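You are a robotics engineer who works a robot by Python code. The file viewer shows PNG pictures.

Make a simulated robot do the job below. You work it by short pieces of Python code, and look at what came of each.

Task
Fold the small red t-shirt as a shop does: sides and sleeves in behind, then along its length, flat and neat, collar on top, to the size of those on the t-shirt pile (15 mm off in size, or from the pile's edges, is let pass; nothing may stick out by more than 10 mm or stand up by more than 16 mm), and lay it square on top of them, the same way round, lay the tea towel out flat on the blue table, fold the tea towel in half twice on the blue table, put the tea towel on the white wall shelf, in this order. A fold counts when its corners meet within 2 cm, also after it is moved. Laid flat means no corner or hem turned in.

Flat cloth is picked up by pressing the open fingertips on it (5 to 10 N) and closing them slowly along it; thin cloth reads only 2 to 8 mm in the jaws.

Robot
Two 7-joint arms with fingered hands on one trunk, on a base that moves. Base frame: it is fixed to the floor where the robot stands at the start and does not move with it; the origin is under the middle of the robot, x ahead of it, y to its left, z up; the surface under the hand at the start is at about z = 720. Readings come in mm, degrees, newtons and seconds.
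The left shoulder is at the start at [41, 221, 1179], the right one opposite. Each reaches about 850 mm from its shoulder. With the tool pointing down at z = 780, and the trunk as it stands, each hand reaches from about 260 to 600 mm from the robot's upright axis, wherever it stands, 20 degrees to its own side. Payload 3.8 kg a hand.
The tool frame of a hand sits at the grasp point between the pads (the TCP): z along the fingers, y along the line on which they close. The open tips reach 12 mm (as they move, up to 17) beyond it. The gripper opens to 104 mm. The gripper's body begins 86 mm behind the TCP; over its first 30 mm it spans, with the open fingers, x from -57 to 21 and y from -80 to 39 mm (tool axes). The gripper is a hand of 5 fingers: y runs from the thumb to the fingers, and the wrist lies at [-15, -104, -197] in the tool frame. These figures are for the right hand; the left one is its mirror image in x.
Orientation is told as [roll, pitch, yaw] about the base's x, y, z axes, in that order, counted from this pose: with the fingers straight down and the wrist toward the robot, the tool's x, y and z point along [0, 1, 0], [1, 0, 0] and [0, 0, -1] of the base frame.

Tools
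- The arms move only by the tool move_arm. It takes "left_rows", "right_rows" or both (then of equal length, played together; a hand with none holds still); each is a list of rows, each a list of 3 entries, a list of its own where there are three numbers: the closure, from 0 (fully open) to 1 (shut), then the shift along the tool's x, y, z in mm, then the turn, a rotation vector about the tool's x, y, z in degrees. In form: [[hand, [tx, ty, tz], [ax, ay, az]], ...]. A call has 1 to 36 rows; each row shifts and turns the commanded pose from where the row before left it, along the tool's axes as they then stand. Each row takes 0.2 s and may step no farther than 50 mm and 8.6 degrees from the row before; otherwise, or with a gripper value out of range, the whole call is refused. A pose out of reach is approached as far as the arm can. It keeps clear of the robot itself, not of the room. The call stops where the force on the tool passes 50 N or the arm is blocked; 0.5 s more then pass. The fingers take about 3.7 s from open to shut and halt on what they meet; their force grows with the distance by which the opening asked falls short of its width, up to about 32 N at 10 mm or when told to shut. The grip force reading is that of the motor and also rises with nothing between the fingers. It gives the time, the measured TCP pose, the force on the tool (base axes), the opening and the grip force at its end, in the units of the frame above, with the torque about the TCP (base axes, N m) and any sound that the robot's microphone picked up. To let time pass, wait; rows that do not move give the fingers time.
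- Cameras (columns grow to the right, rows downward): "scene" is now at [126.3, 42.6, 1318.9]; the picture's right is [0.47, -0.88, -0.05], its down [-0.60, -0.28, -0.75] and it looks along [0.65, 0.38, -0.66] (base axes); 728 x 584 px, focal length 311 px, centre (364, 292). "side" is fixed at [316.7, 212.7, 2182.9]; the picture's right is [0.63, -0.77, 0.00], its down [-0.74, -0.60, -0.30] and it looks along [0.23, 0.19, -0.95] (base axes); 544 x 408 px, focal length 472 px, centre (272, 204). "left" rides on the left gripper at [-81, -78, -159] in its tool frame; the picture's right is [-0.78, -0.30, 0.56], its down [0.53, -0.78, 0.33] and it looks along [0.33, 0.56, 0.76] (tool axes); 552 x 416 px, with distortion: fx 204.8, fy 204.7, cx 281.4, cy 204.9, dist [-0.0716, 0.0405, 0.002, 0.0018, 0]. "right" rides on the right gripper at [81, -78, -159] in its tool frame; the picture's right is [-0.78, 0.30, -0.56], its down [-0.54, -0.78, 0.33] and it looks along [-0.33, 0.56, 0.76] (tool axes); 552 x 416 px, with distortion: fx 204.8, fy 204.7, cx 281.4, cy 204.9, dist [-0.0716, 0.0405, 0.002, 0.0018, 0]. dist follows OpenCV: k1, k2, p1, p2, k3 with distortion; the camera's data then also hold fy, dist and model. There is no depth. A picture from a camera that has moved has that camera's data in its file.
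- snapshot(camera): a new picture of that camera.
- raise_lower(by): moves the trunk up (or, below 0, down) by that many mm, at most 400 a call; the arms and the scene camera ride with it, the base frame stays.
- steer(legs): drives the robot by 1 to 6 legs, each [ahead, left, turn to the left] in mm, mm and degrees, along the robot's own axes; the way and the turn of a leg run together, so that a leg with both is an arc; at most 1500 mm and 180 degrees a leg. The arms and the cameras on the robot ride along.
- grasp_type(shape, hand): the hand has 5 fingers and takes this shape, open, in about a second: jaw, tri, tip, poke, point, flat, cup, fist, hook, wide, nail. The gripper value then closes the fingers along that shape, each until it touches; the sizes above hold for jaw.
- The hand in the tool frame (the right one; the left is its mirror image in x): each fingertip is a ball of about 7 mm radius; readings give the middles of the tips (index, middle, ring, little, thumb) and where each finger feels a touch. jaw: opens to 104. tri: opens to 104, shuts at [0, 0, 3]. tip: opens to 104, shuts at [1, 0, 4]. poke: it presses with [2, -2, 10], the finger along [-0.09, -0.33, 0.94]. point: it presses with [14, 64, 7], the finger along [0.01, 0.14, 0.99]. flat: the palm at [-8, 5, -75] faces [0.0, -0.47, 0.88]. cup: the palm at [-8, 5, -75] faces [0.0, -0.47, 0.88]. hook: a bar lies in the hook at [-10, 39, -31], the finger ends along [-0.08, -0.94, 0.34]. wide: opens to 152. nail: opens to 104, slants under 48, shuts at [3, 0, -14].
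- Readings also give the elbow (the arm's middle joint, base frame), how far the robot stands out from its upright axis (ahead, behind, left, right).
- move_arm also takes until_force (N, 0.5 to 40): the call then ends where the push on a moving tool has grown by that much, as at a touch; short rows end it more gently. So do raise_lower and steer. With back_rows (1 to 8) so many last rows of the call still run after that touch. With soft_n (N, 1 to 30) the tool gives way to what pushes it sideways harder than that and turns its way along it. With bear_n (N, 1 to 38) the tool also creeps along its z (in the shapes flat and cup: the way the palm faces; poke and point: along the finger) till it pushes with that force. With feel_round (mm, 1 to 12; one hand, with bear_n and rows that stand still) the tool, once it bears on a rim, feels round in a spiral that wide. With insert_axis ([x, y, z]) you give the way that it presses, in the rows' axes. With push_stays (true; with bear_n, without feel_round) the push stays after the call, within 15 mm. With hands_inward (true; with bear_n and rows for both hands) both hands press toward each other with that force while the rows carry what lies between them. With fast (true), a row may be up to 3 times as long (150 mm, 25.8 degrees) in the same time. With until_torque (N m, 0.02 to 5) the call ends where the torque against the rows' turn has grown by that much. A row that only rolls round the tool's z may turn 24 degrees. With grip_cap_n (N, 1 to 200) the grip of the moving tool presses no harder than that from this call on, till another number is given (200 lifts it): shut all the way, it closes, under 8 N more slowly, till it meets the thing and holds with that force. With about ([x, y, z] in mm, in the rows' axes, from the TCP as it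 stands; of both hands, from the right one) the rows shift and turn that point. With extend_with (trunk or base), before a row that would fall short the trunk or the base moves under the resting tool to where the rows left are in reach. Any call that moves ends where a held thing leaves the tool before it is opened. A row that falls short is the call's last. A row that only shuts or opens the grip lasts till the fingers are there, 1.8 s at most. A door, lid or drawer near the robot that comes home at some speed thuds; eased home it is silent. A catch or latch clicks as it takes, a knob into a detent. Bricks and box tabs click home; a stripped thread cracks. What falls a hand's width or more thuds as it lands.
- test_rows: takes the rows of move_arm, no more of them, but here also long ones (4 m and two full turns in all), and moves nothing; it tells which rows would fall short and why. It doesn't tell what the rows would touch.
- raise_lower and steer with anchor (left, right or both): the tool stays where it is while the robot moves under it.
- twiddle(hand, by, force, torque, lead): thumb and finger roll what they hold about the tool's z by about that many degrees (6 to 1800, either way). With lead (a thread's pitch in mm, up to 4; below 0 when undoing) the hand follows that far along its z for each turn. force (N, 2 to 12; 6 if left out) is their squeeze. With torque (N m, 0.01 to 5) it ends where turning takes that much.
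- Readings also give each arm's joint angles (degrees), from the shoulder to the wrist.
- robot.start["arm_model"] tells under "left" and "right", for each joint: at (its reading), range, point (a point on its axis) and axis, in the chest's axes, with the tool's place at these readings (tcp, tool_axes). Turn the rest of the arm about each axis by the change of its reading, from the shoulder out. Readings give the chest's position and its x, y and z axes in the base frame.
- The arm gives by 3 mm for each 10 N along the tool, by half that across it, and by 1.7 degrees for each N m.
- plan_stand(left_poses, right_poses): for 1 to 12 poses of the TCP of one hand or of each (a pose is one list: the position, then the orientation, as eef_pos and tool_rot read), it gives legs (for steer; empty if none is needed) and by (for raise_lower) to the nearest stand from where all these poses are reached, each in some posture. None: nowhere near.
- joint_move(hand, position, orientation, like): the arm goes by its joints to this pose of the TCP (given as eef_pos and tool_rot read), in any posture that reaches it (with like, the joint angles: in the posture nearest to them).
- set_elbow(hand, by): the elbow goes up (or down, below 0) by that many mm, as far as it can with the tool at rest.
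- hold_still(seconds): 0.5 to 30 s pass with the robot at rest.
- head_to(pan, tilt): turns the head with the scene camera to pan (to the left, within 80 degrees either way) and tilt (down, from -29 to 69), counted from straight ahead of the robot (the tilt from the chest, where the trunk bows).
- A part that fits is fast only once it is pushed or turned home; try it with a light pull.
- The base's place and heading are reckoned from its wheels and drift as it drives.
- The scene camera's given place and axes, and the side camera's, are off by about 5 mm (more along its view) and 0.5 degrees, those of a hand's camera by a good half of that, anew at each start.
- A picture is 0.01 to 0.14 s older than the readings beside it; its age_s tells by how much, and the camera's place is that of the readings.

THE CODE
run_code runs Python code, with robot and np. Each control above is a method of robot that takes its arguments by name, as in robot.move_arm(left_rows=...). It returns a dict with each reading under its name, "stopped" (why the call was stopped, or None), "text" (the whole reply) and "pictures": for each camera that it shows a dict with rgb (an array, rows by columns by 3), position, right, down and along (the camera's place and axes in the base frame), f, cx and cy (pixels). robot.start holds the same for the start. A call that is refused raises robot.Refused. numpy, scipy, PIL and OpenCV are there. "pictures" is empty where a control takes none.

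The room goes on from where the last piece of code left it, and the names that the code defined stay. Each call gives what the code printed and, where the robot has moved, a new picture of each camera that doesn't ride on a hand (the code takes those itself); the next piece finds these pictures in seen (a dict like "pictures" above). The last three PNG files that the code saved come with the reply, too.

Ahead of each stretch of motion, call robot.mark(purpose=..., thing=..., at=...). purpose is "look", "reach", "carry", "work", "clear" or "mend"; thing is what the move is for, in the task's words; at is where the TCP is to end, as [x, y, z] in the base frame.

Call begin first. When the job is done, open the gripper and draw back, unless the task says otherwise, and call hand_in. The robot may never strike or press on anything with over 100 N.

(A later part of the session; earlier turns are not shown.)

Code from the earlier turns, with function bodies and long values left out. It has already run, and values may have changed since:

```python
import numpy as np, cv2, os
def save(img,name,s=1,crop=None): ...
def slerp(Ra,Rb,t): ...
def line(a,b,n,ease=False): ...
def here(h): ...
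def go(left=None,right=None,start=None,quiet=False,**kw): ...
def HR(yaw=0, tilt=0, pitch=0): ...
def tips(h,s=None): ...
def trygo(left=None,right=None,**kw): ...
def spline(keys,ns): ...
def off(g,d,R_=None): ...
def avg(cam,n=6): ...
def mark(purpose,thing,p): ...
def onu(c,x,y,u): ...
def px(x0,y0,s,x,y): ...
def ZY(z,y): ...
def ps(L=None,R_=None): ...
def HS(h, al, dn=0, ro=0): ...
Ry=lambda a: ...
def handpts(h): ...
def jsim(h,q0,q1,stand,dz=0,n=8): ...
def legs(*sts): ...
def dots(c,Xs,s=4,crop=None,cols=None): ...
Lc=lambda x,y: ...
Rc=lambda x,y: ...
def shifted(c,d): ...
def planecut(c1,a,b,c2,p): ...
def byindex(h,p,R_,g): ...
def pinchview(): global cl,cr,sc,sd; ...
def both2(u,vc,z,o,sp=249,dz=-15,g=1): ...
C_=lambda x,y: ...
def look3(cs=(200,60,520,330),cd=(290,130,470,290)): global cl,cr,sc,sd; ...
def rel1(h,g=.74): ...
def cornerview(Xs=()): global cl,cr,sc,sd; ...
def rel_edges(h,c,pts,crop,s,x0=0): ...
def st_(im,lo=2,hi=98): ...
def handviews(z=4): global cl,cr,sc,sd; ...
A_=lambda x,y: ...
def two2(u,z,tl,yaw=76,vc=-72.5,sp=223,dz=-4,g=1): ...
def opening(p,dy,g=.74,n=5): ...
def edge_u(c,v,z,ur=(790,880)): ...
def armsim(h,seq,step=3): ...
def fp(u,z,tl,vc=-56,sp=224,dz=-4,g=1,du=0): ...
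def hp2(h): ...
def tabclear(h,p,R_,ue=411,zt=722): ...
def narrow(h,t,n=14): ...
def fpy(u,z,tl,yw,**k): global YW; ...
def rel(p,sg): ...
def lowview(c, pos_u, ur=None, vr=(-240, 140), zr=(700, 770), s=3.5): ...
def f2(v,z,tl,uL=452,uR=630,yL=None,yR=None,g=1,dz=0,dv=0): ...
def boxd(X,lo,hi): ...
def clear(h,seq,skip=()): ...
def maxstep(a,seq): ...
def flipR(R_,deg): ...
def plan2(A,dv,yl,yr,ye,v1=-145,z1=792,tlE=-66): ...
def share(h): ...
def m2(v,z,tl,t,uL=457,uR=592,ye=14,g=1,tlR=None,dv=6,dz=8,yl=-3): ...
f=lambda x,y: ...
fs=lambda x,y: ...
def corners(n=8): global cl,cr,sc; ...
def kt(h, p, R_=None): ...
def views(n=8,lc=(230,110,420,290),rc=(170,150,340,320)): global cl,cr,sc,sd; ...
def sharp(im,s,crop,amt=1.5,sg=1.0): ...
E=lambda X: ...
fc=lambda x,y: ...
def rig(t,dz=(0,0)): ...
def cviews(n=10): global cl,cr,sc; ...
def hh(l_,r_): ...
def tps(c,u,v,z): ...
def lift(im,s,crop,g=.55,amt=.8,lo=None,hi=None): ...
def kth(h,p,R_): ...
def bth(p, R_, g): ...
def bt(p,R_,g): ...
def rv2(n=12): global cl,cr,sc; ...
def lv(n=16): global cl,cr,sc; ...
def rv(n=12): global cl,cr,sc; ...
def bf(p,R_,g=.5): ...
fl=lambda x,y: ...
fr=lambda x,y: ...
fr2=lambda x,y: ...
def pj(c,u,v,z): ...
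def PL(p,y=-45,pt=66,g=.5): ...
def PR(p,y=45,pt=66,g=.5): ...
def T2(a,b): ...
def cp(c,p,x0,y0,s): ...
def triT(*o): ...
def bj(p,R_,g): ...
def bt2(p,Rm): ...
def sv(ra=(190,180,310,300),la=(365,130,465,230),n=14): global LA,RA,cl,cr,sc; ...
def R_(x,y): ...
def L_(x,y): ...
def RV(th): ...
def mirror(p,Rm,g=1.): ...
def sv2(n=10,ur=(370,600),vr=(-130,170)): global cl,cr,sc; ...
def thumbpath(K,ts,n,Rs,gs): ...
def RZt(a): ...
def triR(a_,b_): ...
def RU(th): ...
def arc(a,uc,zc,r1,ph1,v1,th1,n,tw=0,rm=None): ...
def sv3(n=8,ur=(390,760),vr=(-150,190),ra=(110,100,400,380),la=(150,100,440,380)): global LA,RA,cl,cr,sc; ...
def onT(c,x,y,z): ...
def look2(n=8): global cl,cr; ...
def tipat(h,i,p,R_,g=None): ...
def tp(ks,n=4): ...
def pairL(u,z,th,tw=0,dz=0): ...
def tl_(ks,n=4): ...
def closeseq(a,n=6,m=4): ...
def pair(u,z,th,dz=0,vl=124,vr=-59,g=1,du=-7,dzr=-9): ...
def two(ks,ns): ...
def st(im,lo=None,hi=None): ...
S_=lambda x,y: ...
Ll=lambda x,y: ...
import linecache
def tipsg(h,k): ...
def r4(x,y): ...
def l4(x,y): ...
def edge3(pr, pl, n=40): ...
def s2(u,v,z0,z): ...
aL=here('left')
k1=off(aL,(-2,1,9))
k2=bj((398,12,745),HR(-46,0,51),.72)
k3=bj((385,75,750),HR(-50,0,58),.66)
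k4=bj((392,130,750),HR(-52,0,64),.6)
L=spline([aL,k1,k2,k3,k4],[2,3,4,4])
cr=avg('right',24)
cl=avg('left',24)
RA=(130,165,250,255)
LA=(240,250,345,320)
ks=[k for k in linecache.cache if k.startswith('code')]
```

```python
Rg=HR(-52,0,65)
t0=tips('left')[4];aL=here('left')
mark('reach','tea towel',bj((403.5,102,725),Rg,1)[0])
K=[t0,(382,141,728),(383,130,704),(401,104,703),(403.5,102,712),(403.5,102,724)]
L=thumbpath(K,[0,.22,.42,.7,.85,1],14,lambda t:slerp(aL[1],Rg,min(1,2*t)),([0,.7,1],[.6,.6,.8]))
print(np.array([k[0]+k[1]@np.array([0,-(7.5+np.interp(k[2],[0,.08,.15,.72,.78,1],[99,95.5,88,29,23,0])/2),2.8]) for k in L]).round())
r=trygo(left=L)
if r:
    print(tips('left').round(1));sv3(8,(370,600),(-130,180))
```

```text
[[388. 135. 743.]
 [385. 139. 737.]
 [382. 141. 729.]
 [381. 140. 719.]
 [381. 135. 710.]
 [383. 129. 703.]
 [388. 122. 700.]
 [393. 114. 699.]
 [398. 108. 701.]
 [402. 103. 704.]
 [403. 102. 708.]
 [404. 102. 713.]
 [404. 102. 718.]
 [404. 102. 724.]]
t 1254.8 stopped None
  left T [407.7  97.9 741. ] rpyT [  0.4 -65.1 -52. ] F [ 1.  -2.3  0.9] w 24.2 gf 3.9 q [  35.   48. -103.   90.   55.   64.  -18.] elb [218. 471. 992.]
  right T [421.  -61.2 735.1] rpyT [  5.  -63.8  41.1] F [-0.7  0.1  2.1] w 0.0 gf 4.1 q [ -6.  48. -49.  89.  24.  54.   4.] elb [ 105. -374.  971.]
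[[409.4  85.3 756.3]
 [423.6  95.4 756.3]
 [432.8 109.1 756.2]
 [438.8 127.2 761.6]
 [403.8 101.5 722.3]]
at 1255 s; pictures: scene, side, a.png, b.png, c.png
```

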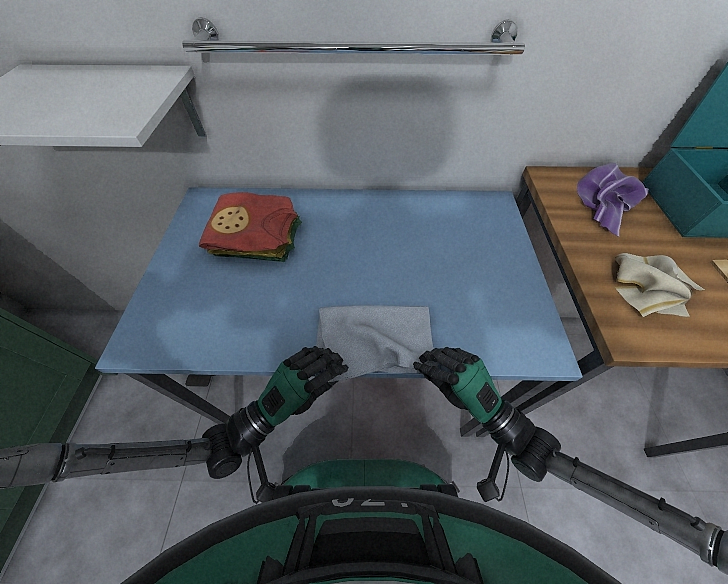

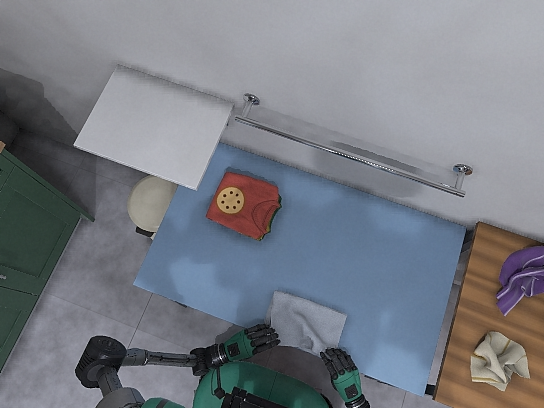

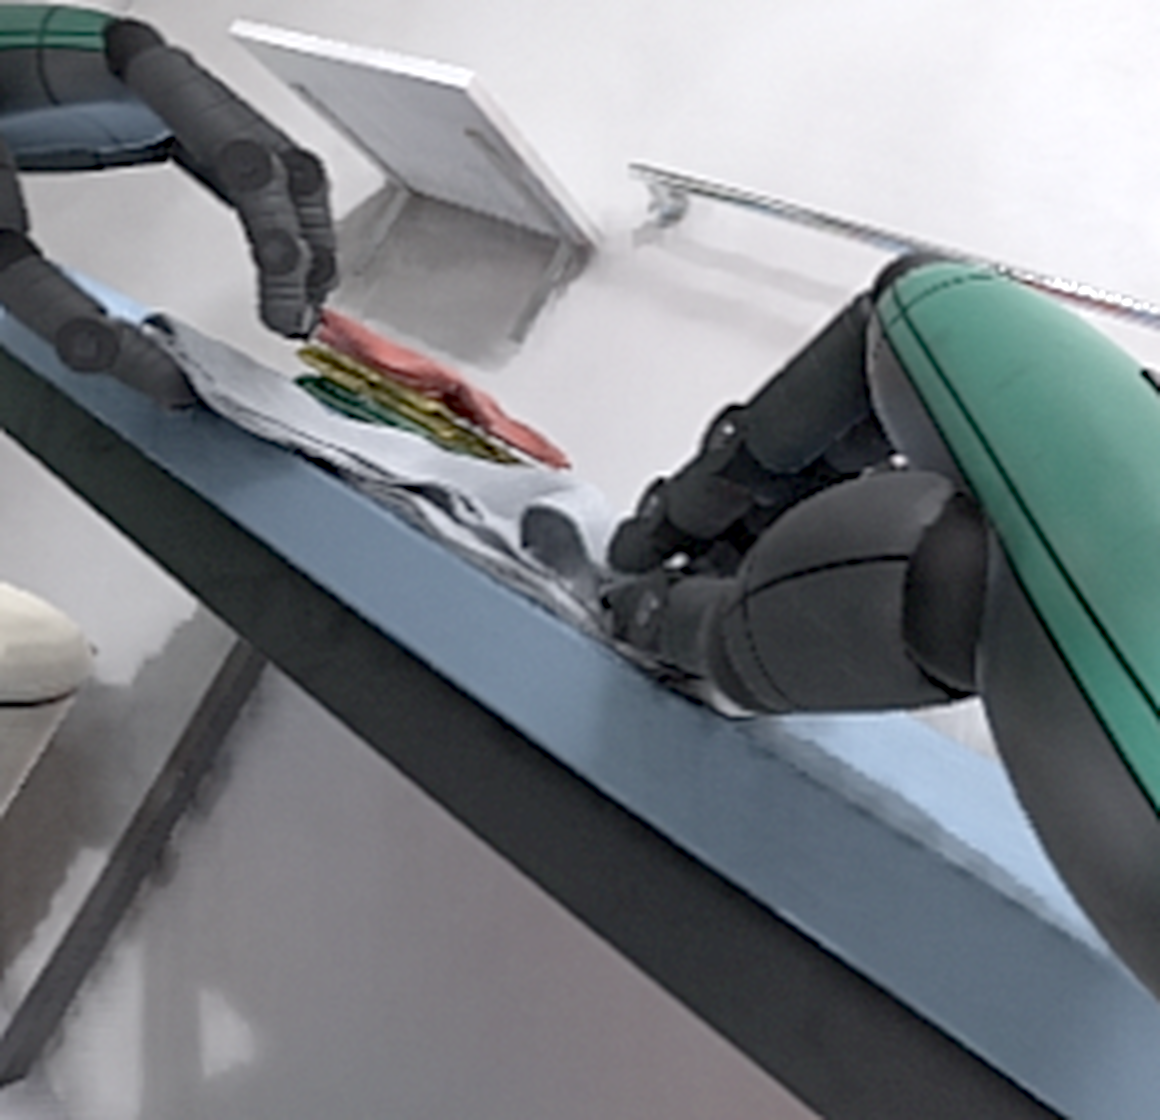

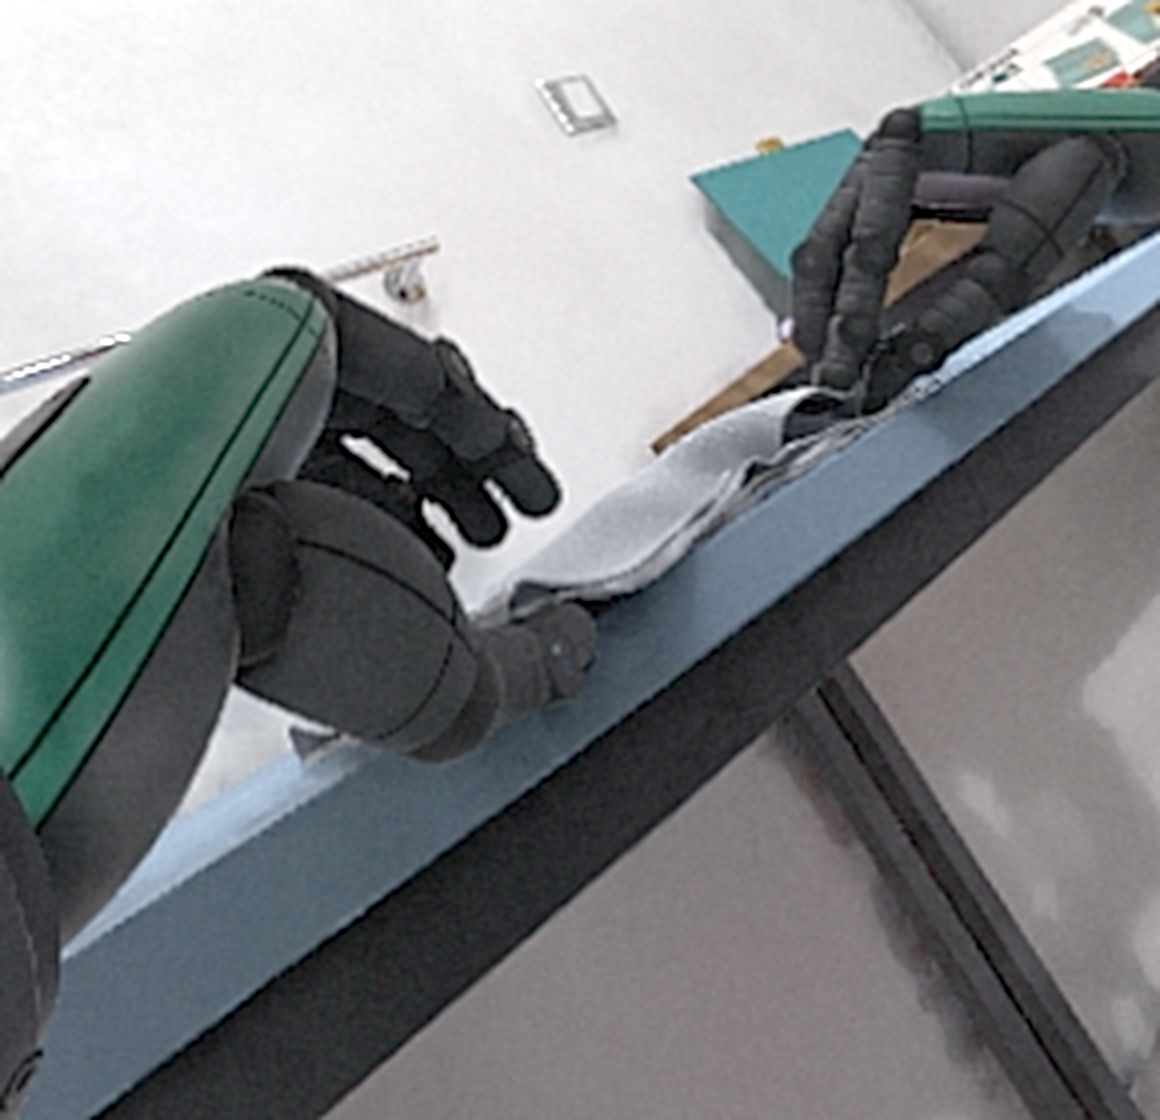

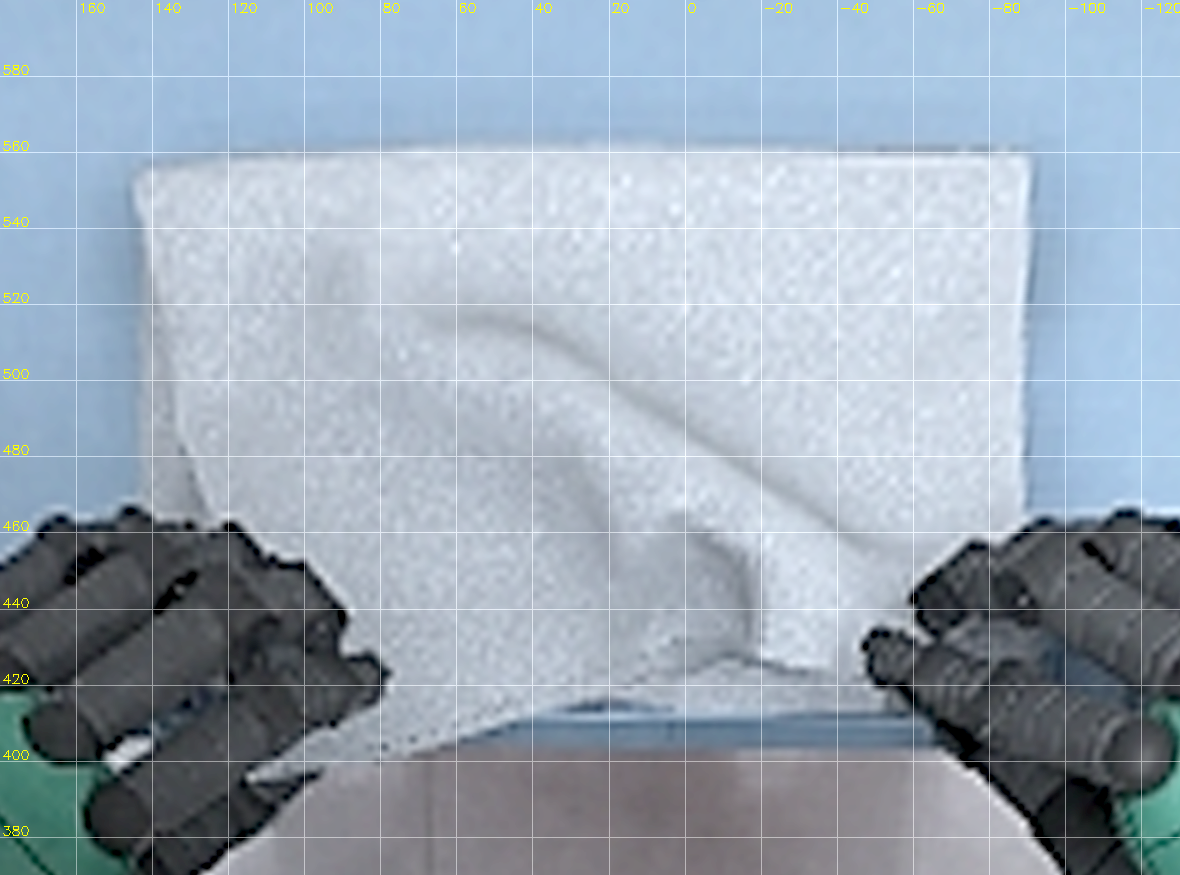

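```python
aL=here('left');aL=(aL[0]+[0,0,1.5],aL[1],aL[2])
go(left=closeseq(aL),grip_cap_n=4)
print(tips('left').round(1));sv3(8,(370,600),(-130,180))
```

```text
t 1257.2 stopped None
  left T [404.5 100.7 735. ] rpyT [  0.4 -65.1 -52. ] F [ 0.2 -2.4  1. ] w 0.0 gf 2.9 q [  34.   48. -103.   88.   55.   65.  -17.] elb [217. 469. 990.]
  right T [421.  -61.2 735.1] rpyT [  5.  -63.8  41.1] F [-0.5  0.1  2.1] w 0.0 gf 4.5 q [ -6.  48. -49.  89.  24.  54.   4.] elb [ 105. -374.  971.]
[[404.1  90.8 737.9]
 [417.4 104.  736.8]
 [426.7 118.1 734.7]
 [431.9 134.4 742.1]
 [404.7 101.  724.8]]
at 1257 s; pictures: scene, side, a.png, b.png, c.png
```

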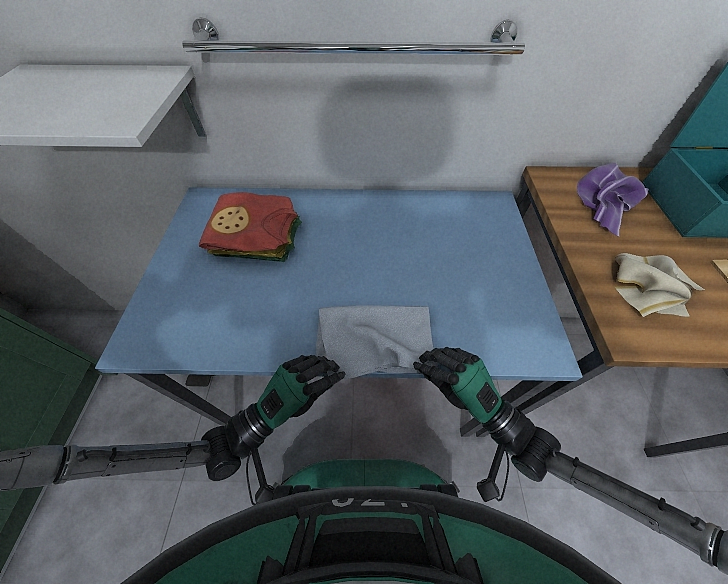

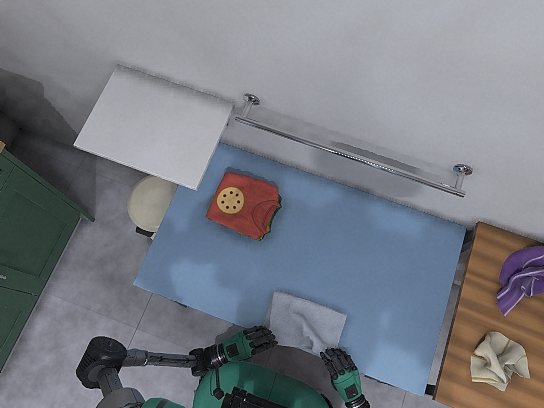

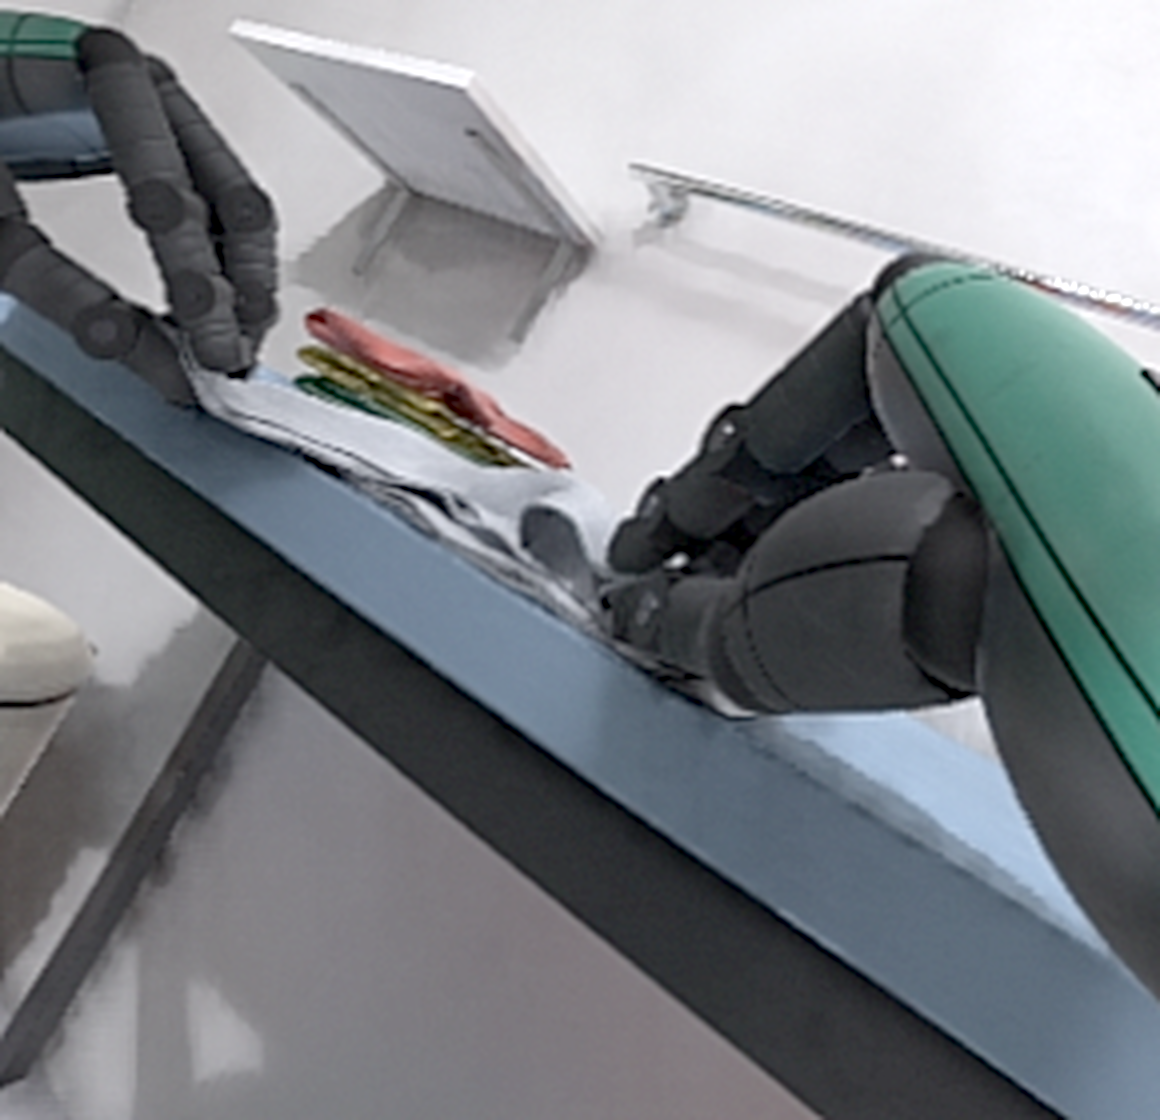

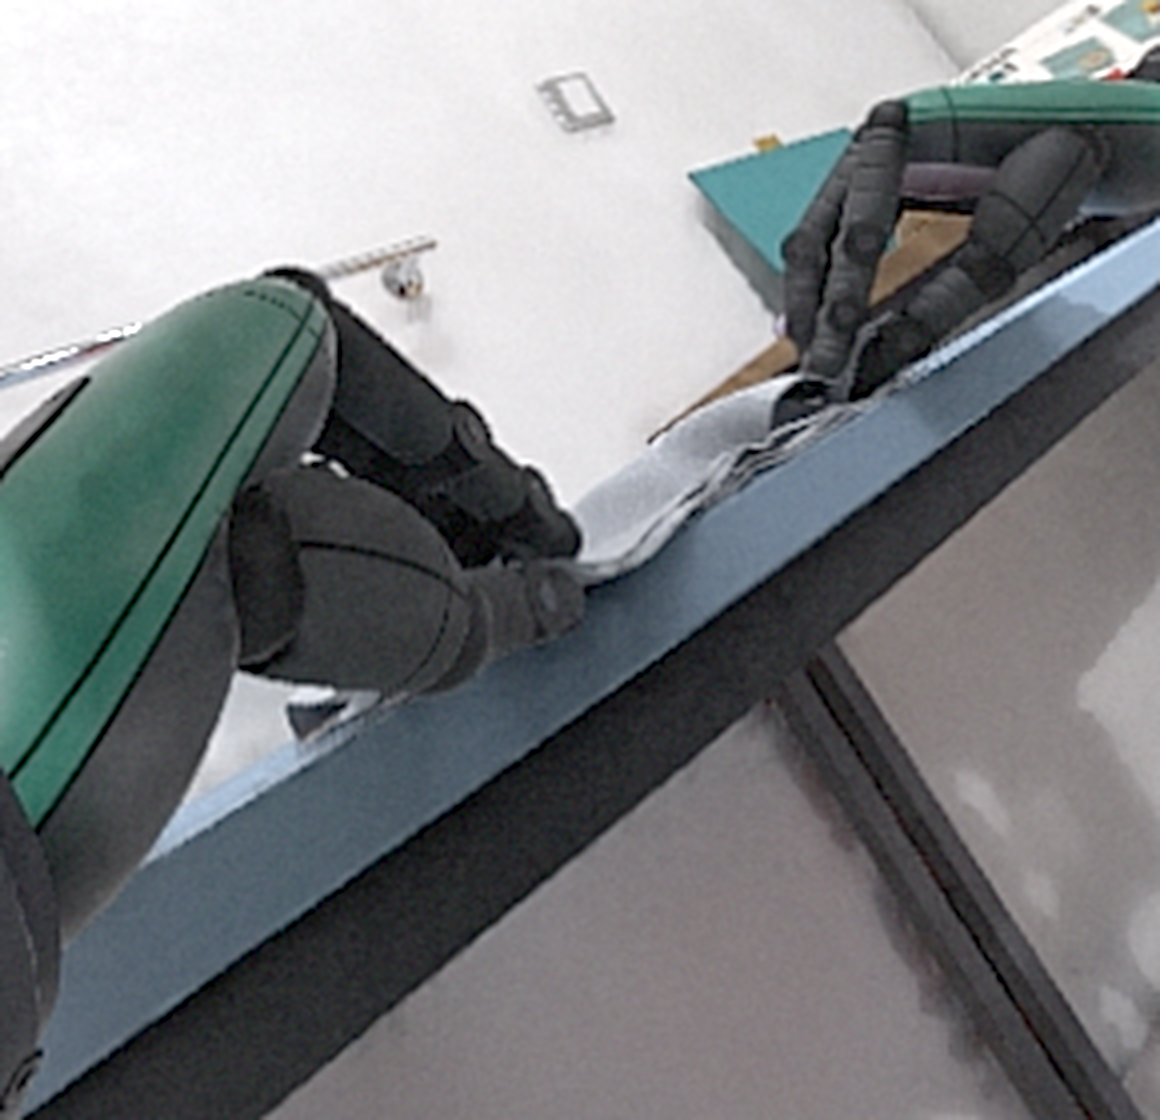

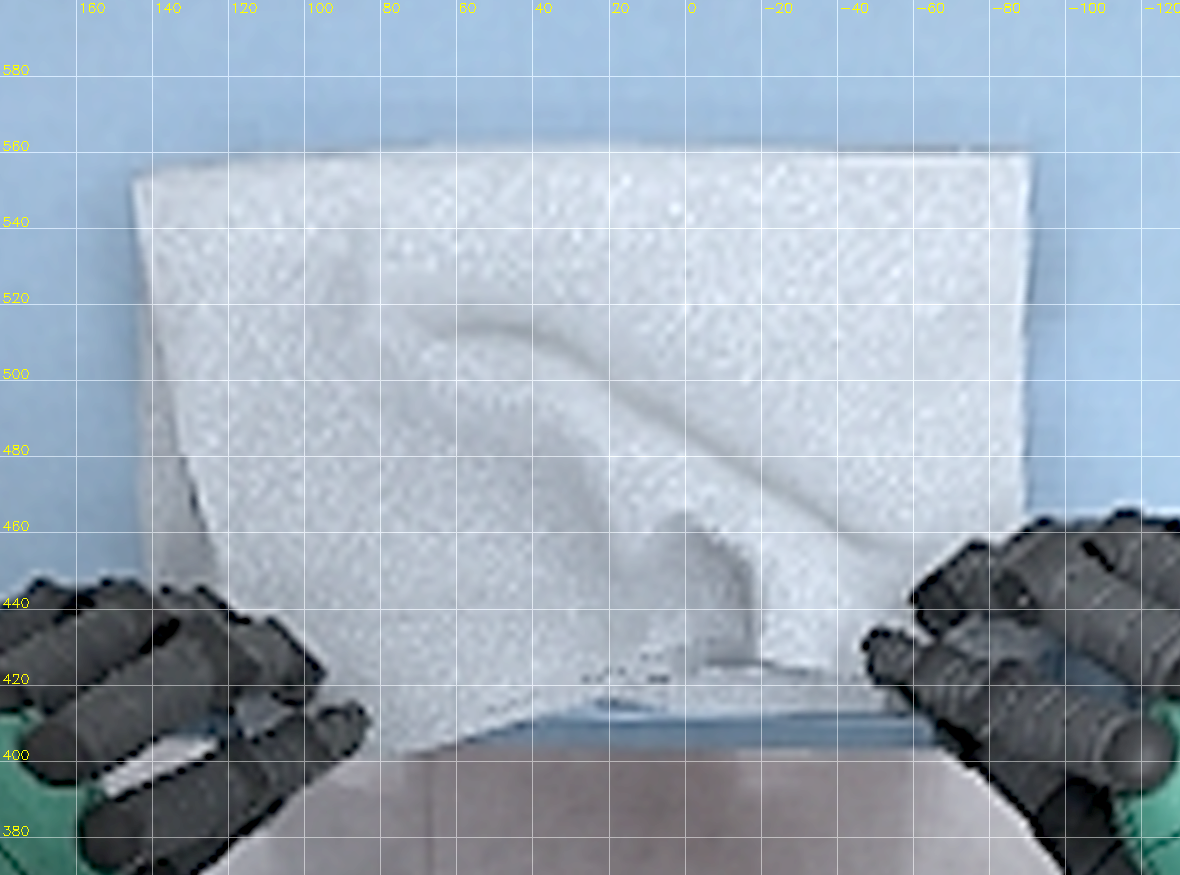

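```python
aL=here('left');k1=(np.array([409,104,756.]),RV(6)@aL[1],1);k2=(np.array([431,121,764.]),RV(10)@aL[1],1)
mark('work','tea towel',k2[0])
r=trygo(left=spline([aL,k1,k2],[4,6]));sv3(8,(370,600),(-130,180))
```

```text
t 1259.6 stopped None
  left T [431.5 120.6 763.6] rpyT [-14.4 -58.  -39.1] F [ 0.9 -2.4  0.8] w 0.0 gf 3.0 q [  39.   56. -102.   99.   59.   54.   -9.] elb [ 217.  499. 1026.]
  right T [421.  -61.2 735.1] rpyT [  5.1 -63.8  41.1] F [-0.7  0.1  2.3] w 0.0 gf 3.9 q [ -6.  48. -49.  89.  24.  54.   4.] elb [ 105. -374.  971.]
at 1260 s; pictures: scene, side, a.png, b.png, c.png
```

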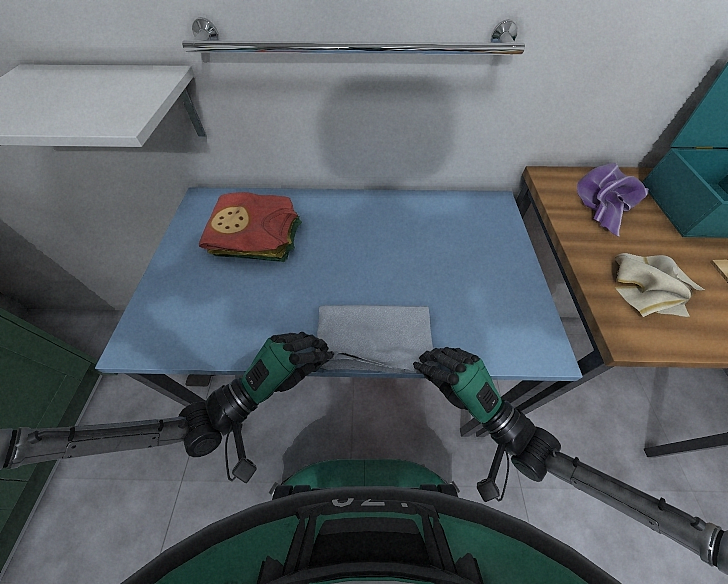

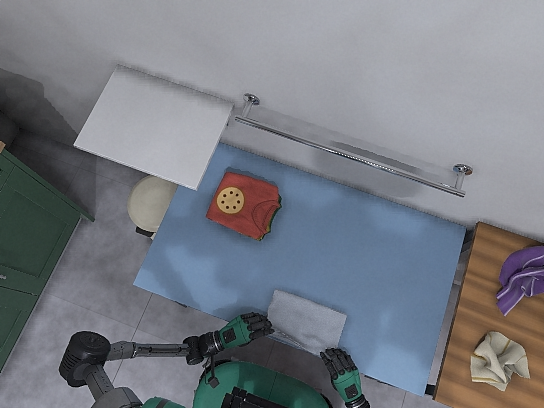

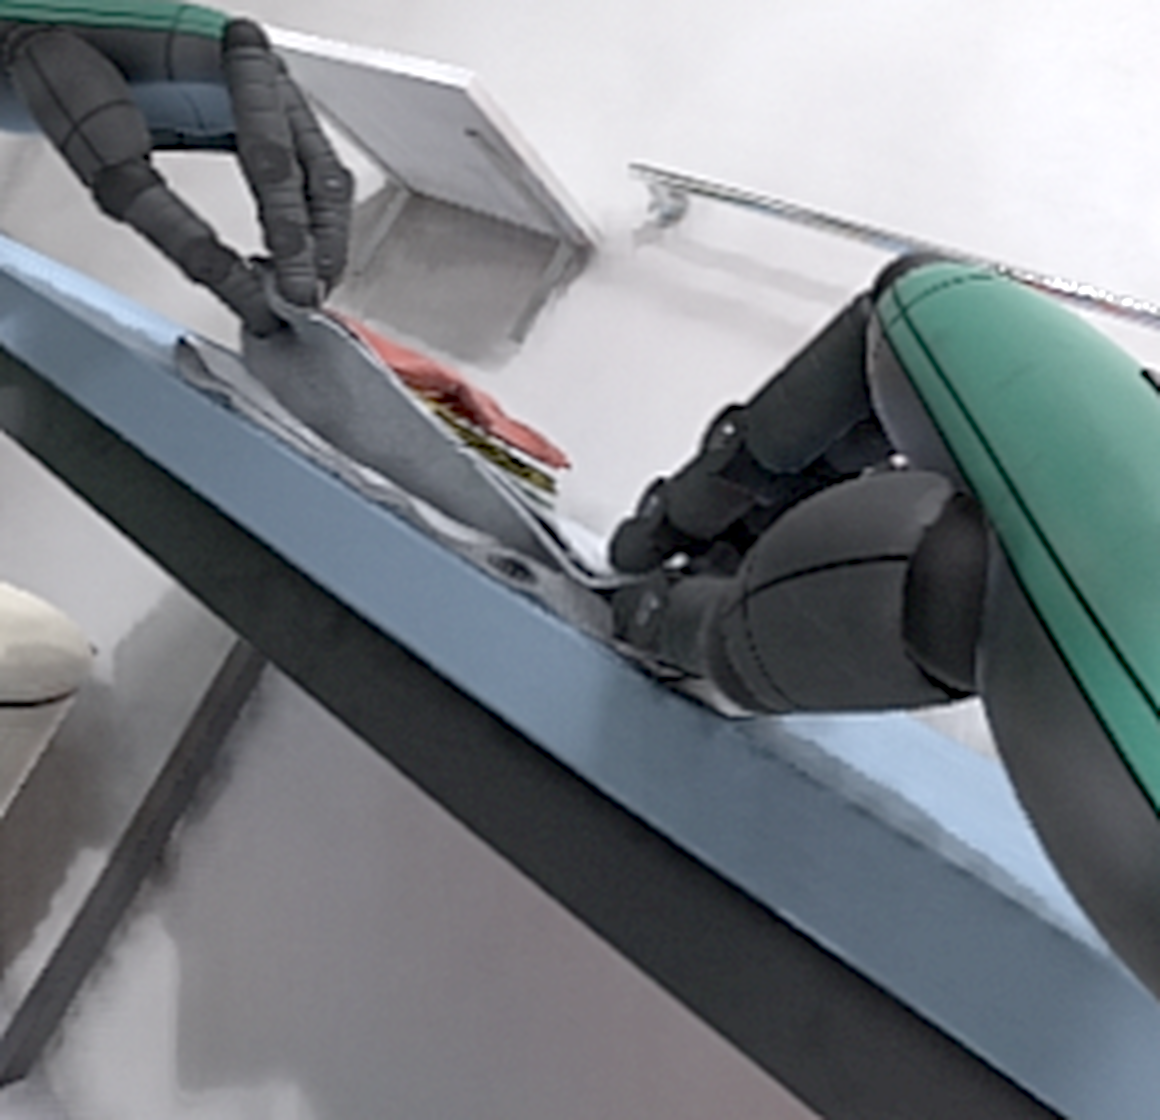

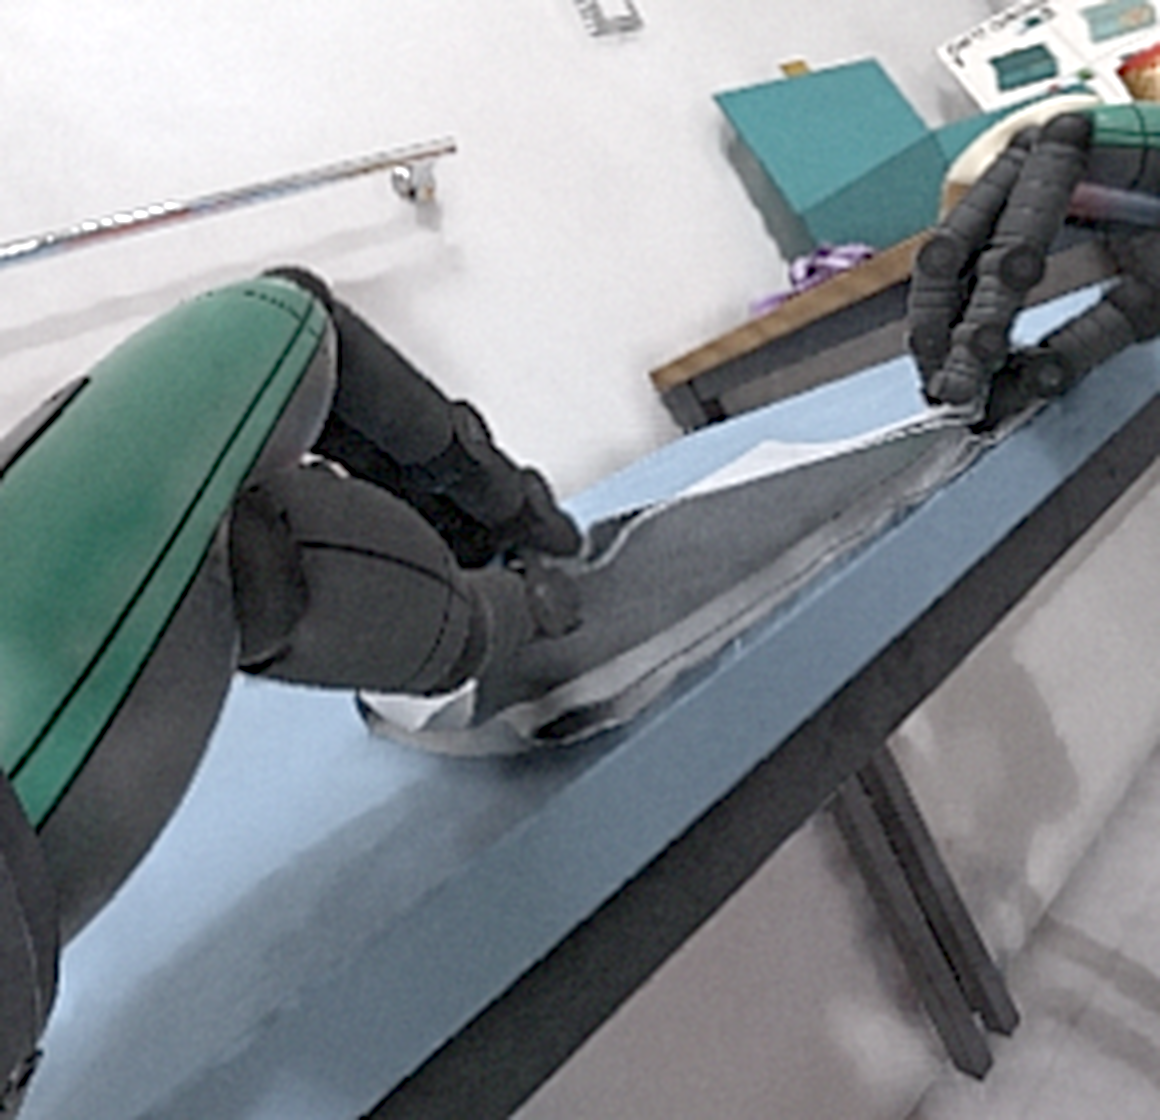

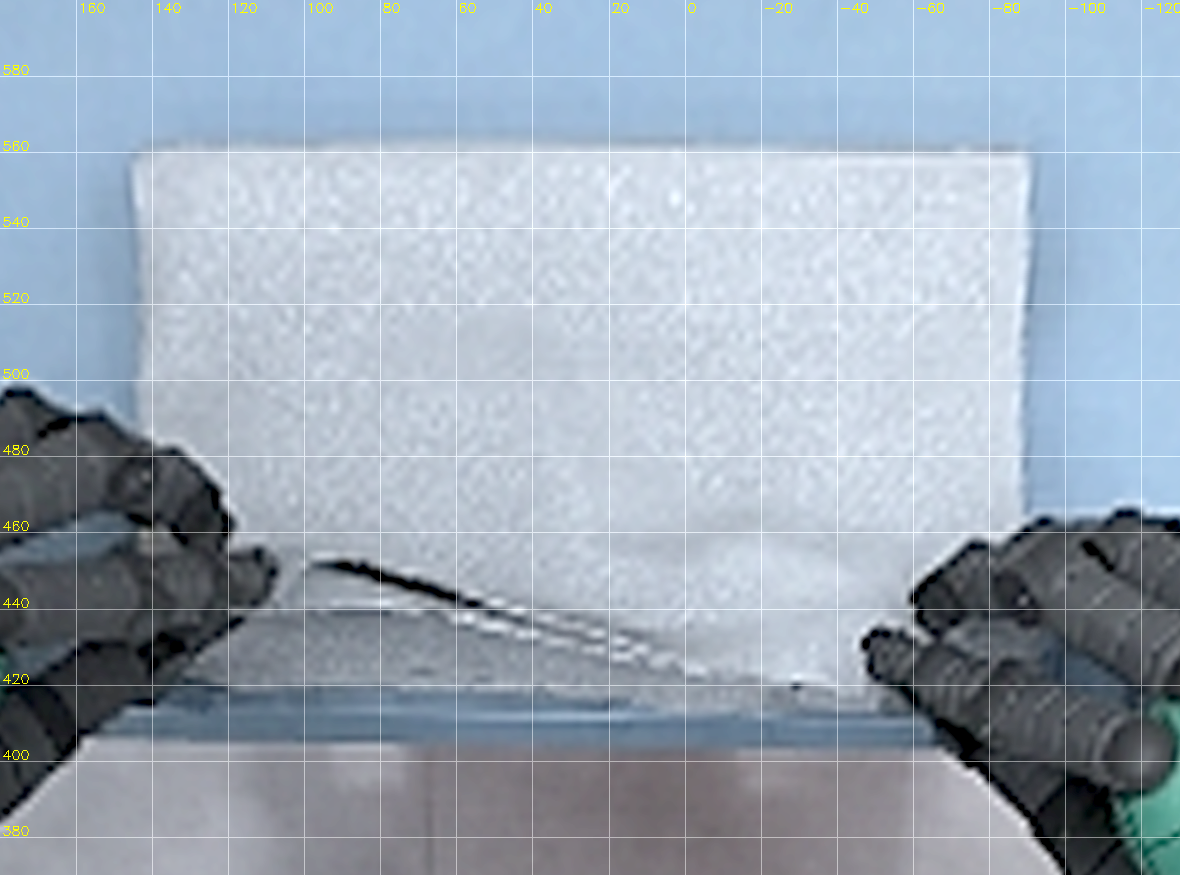

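```python
aL=here('left');k1=(np.array([430,123,746.]),RV(-7)@aL[1],1)
mark('work','tea towel',k1[0]-[0,0,4])
r=trygo(left=line(aL,k1,4,True),quiet=True)
if r: r=go(left=line(k1,off(k1,(0,0,-11)),4),until_force=2)
print(tips('left').round(1)[4]);sv3(10,(370,600),(-130,180))
```

```text
t 1262.1 stopped stopped in row 3 (left hand): the force on the tool changed by as much as was asked; the commanded pose now lies on the row's line, as far along as the tool got
  left T [429.8 122.9 741.7] rpyT [ -4.7 -63.2 -47.6] F [ 0.8 -2.4  2.6] w 0.0 gf 4.3 q [  38.   51. -103.   89.   55.   63.  -11.] elb [ 223.  480. 1006.]
  right T [420.8 -61.1 735.1] rpyT [  5.  -63.8  41.1] F [-0.3  0.1  1.8] w 0.0 gf 4.3 q [ -6.  48. -49.  89.  24.  54.   4.] elb [ 105. -373.  971.]
[429.7 122.2 732.9]
at 1262 s; pictures: scene, side, a.png, b.png, c.png
```

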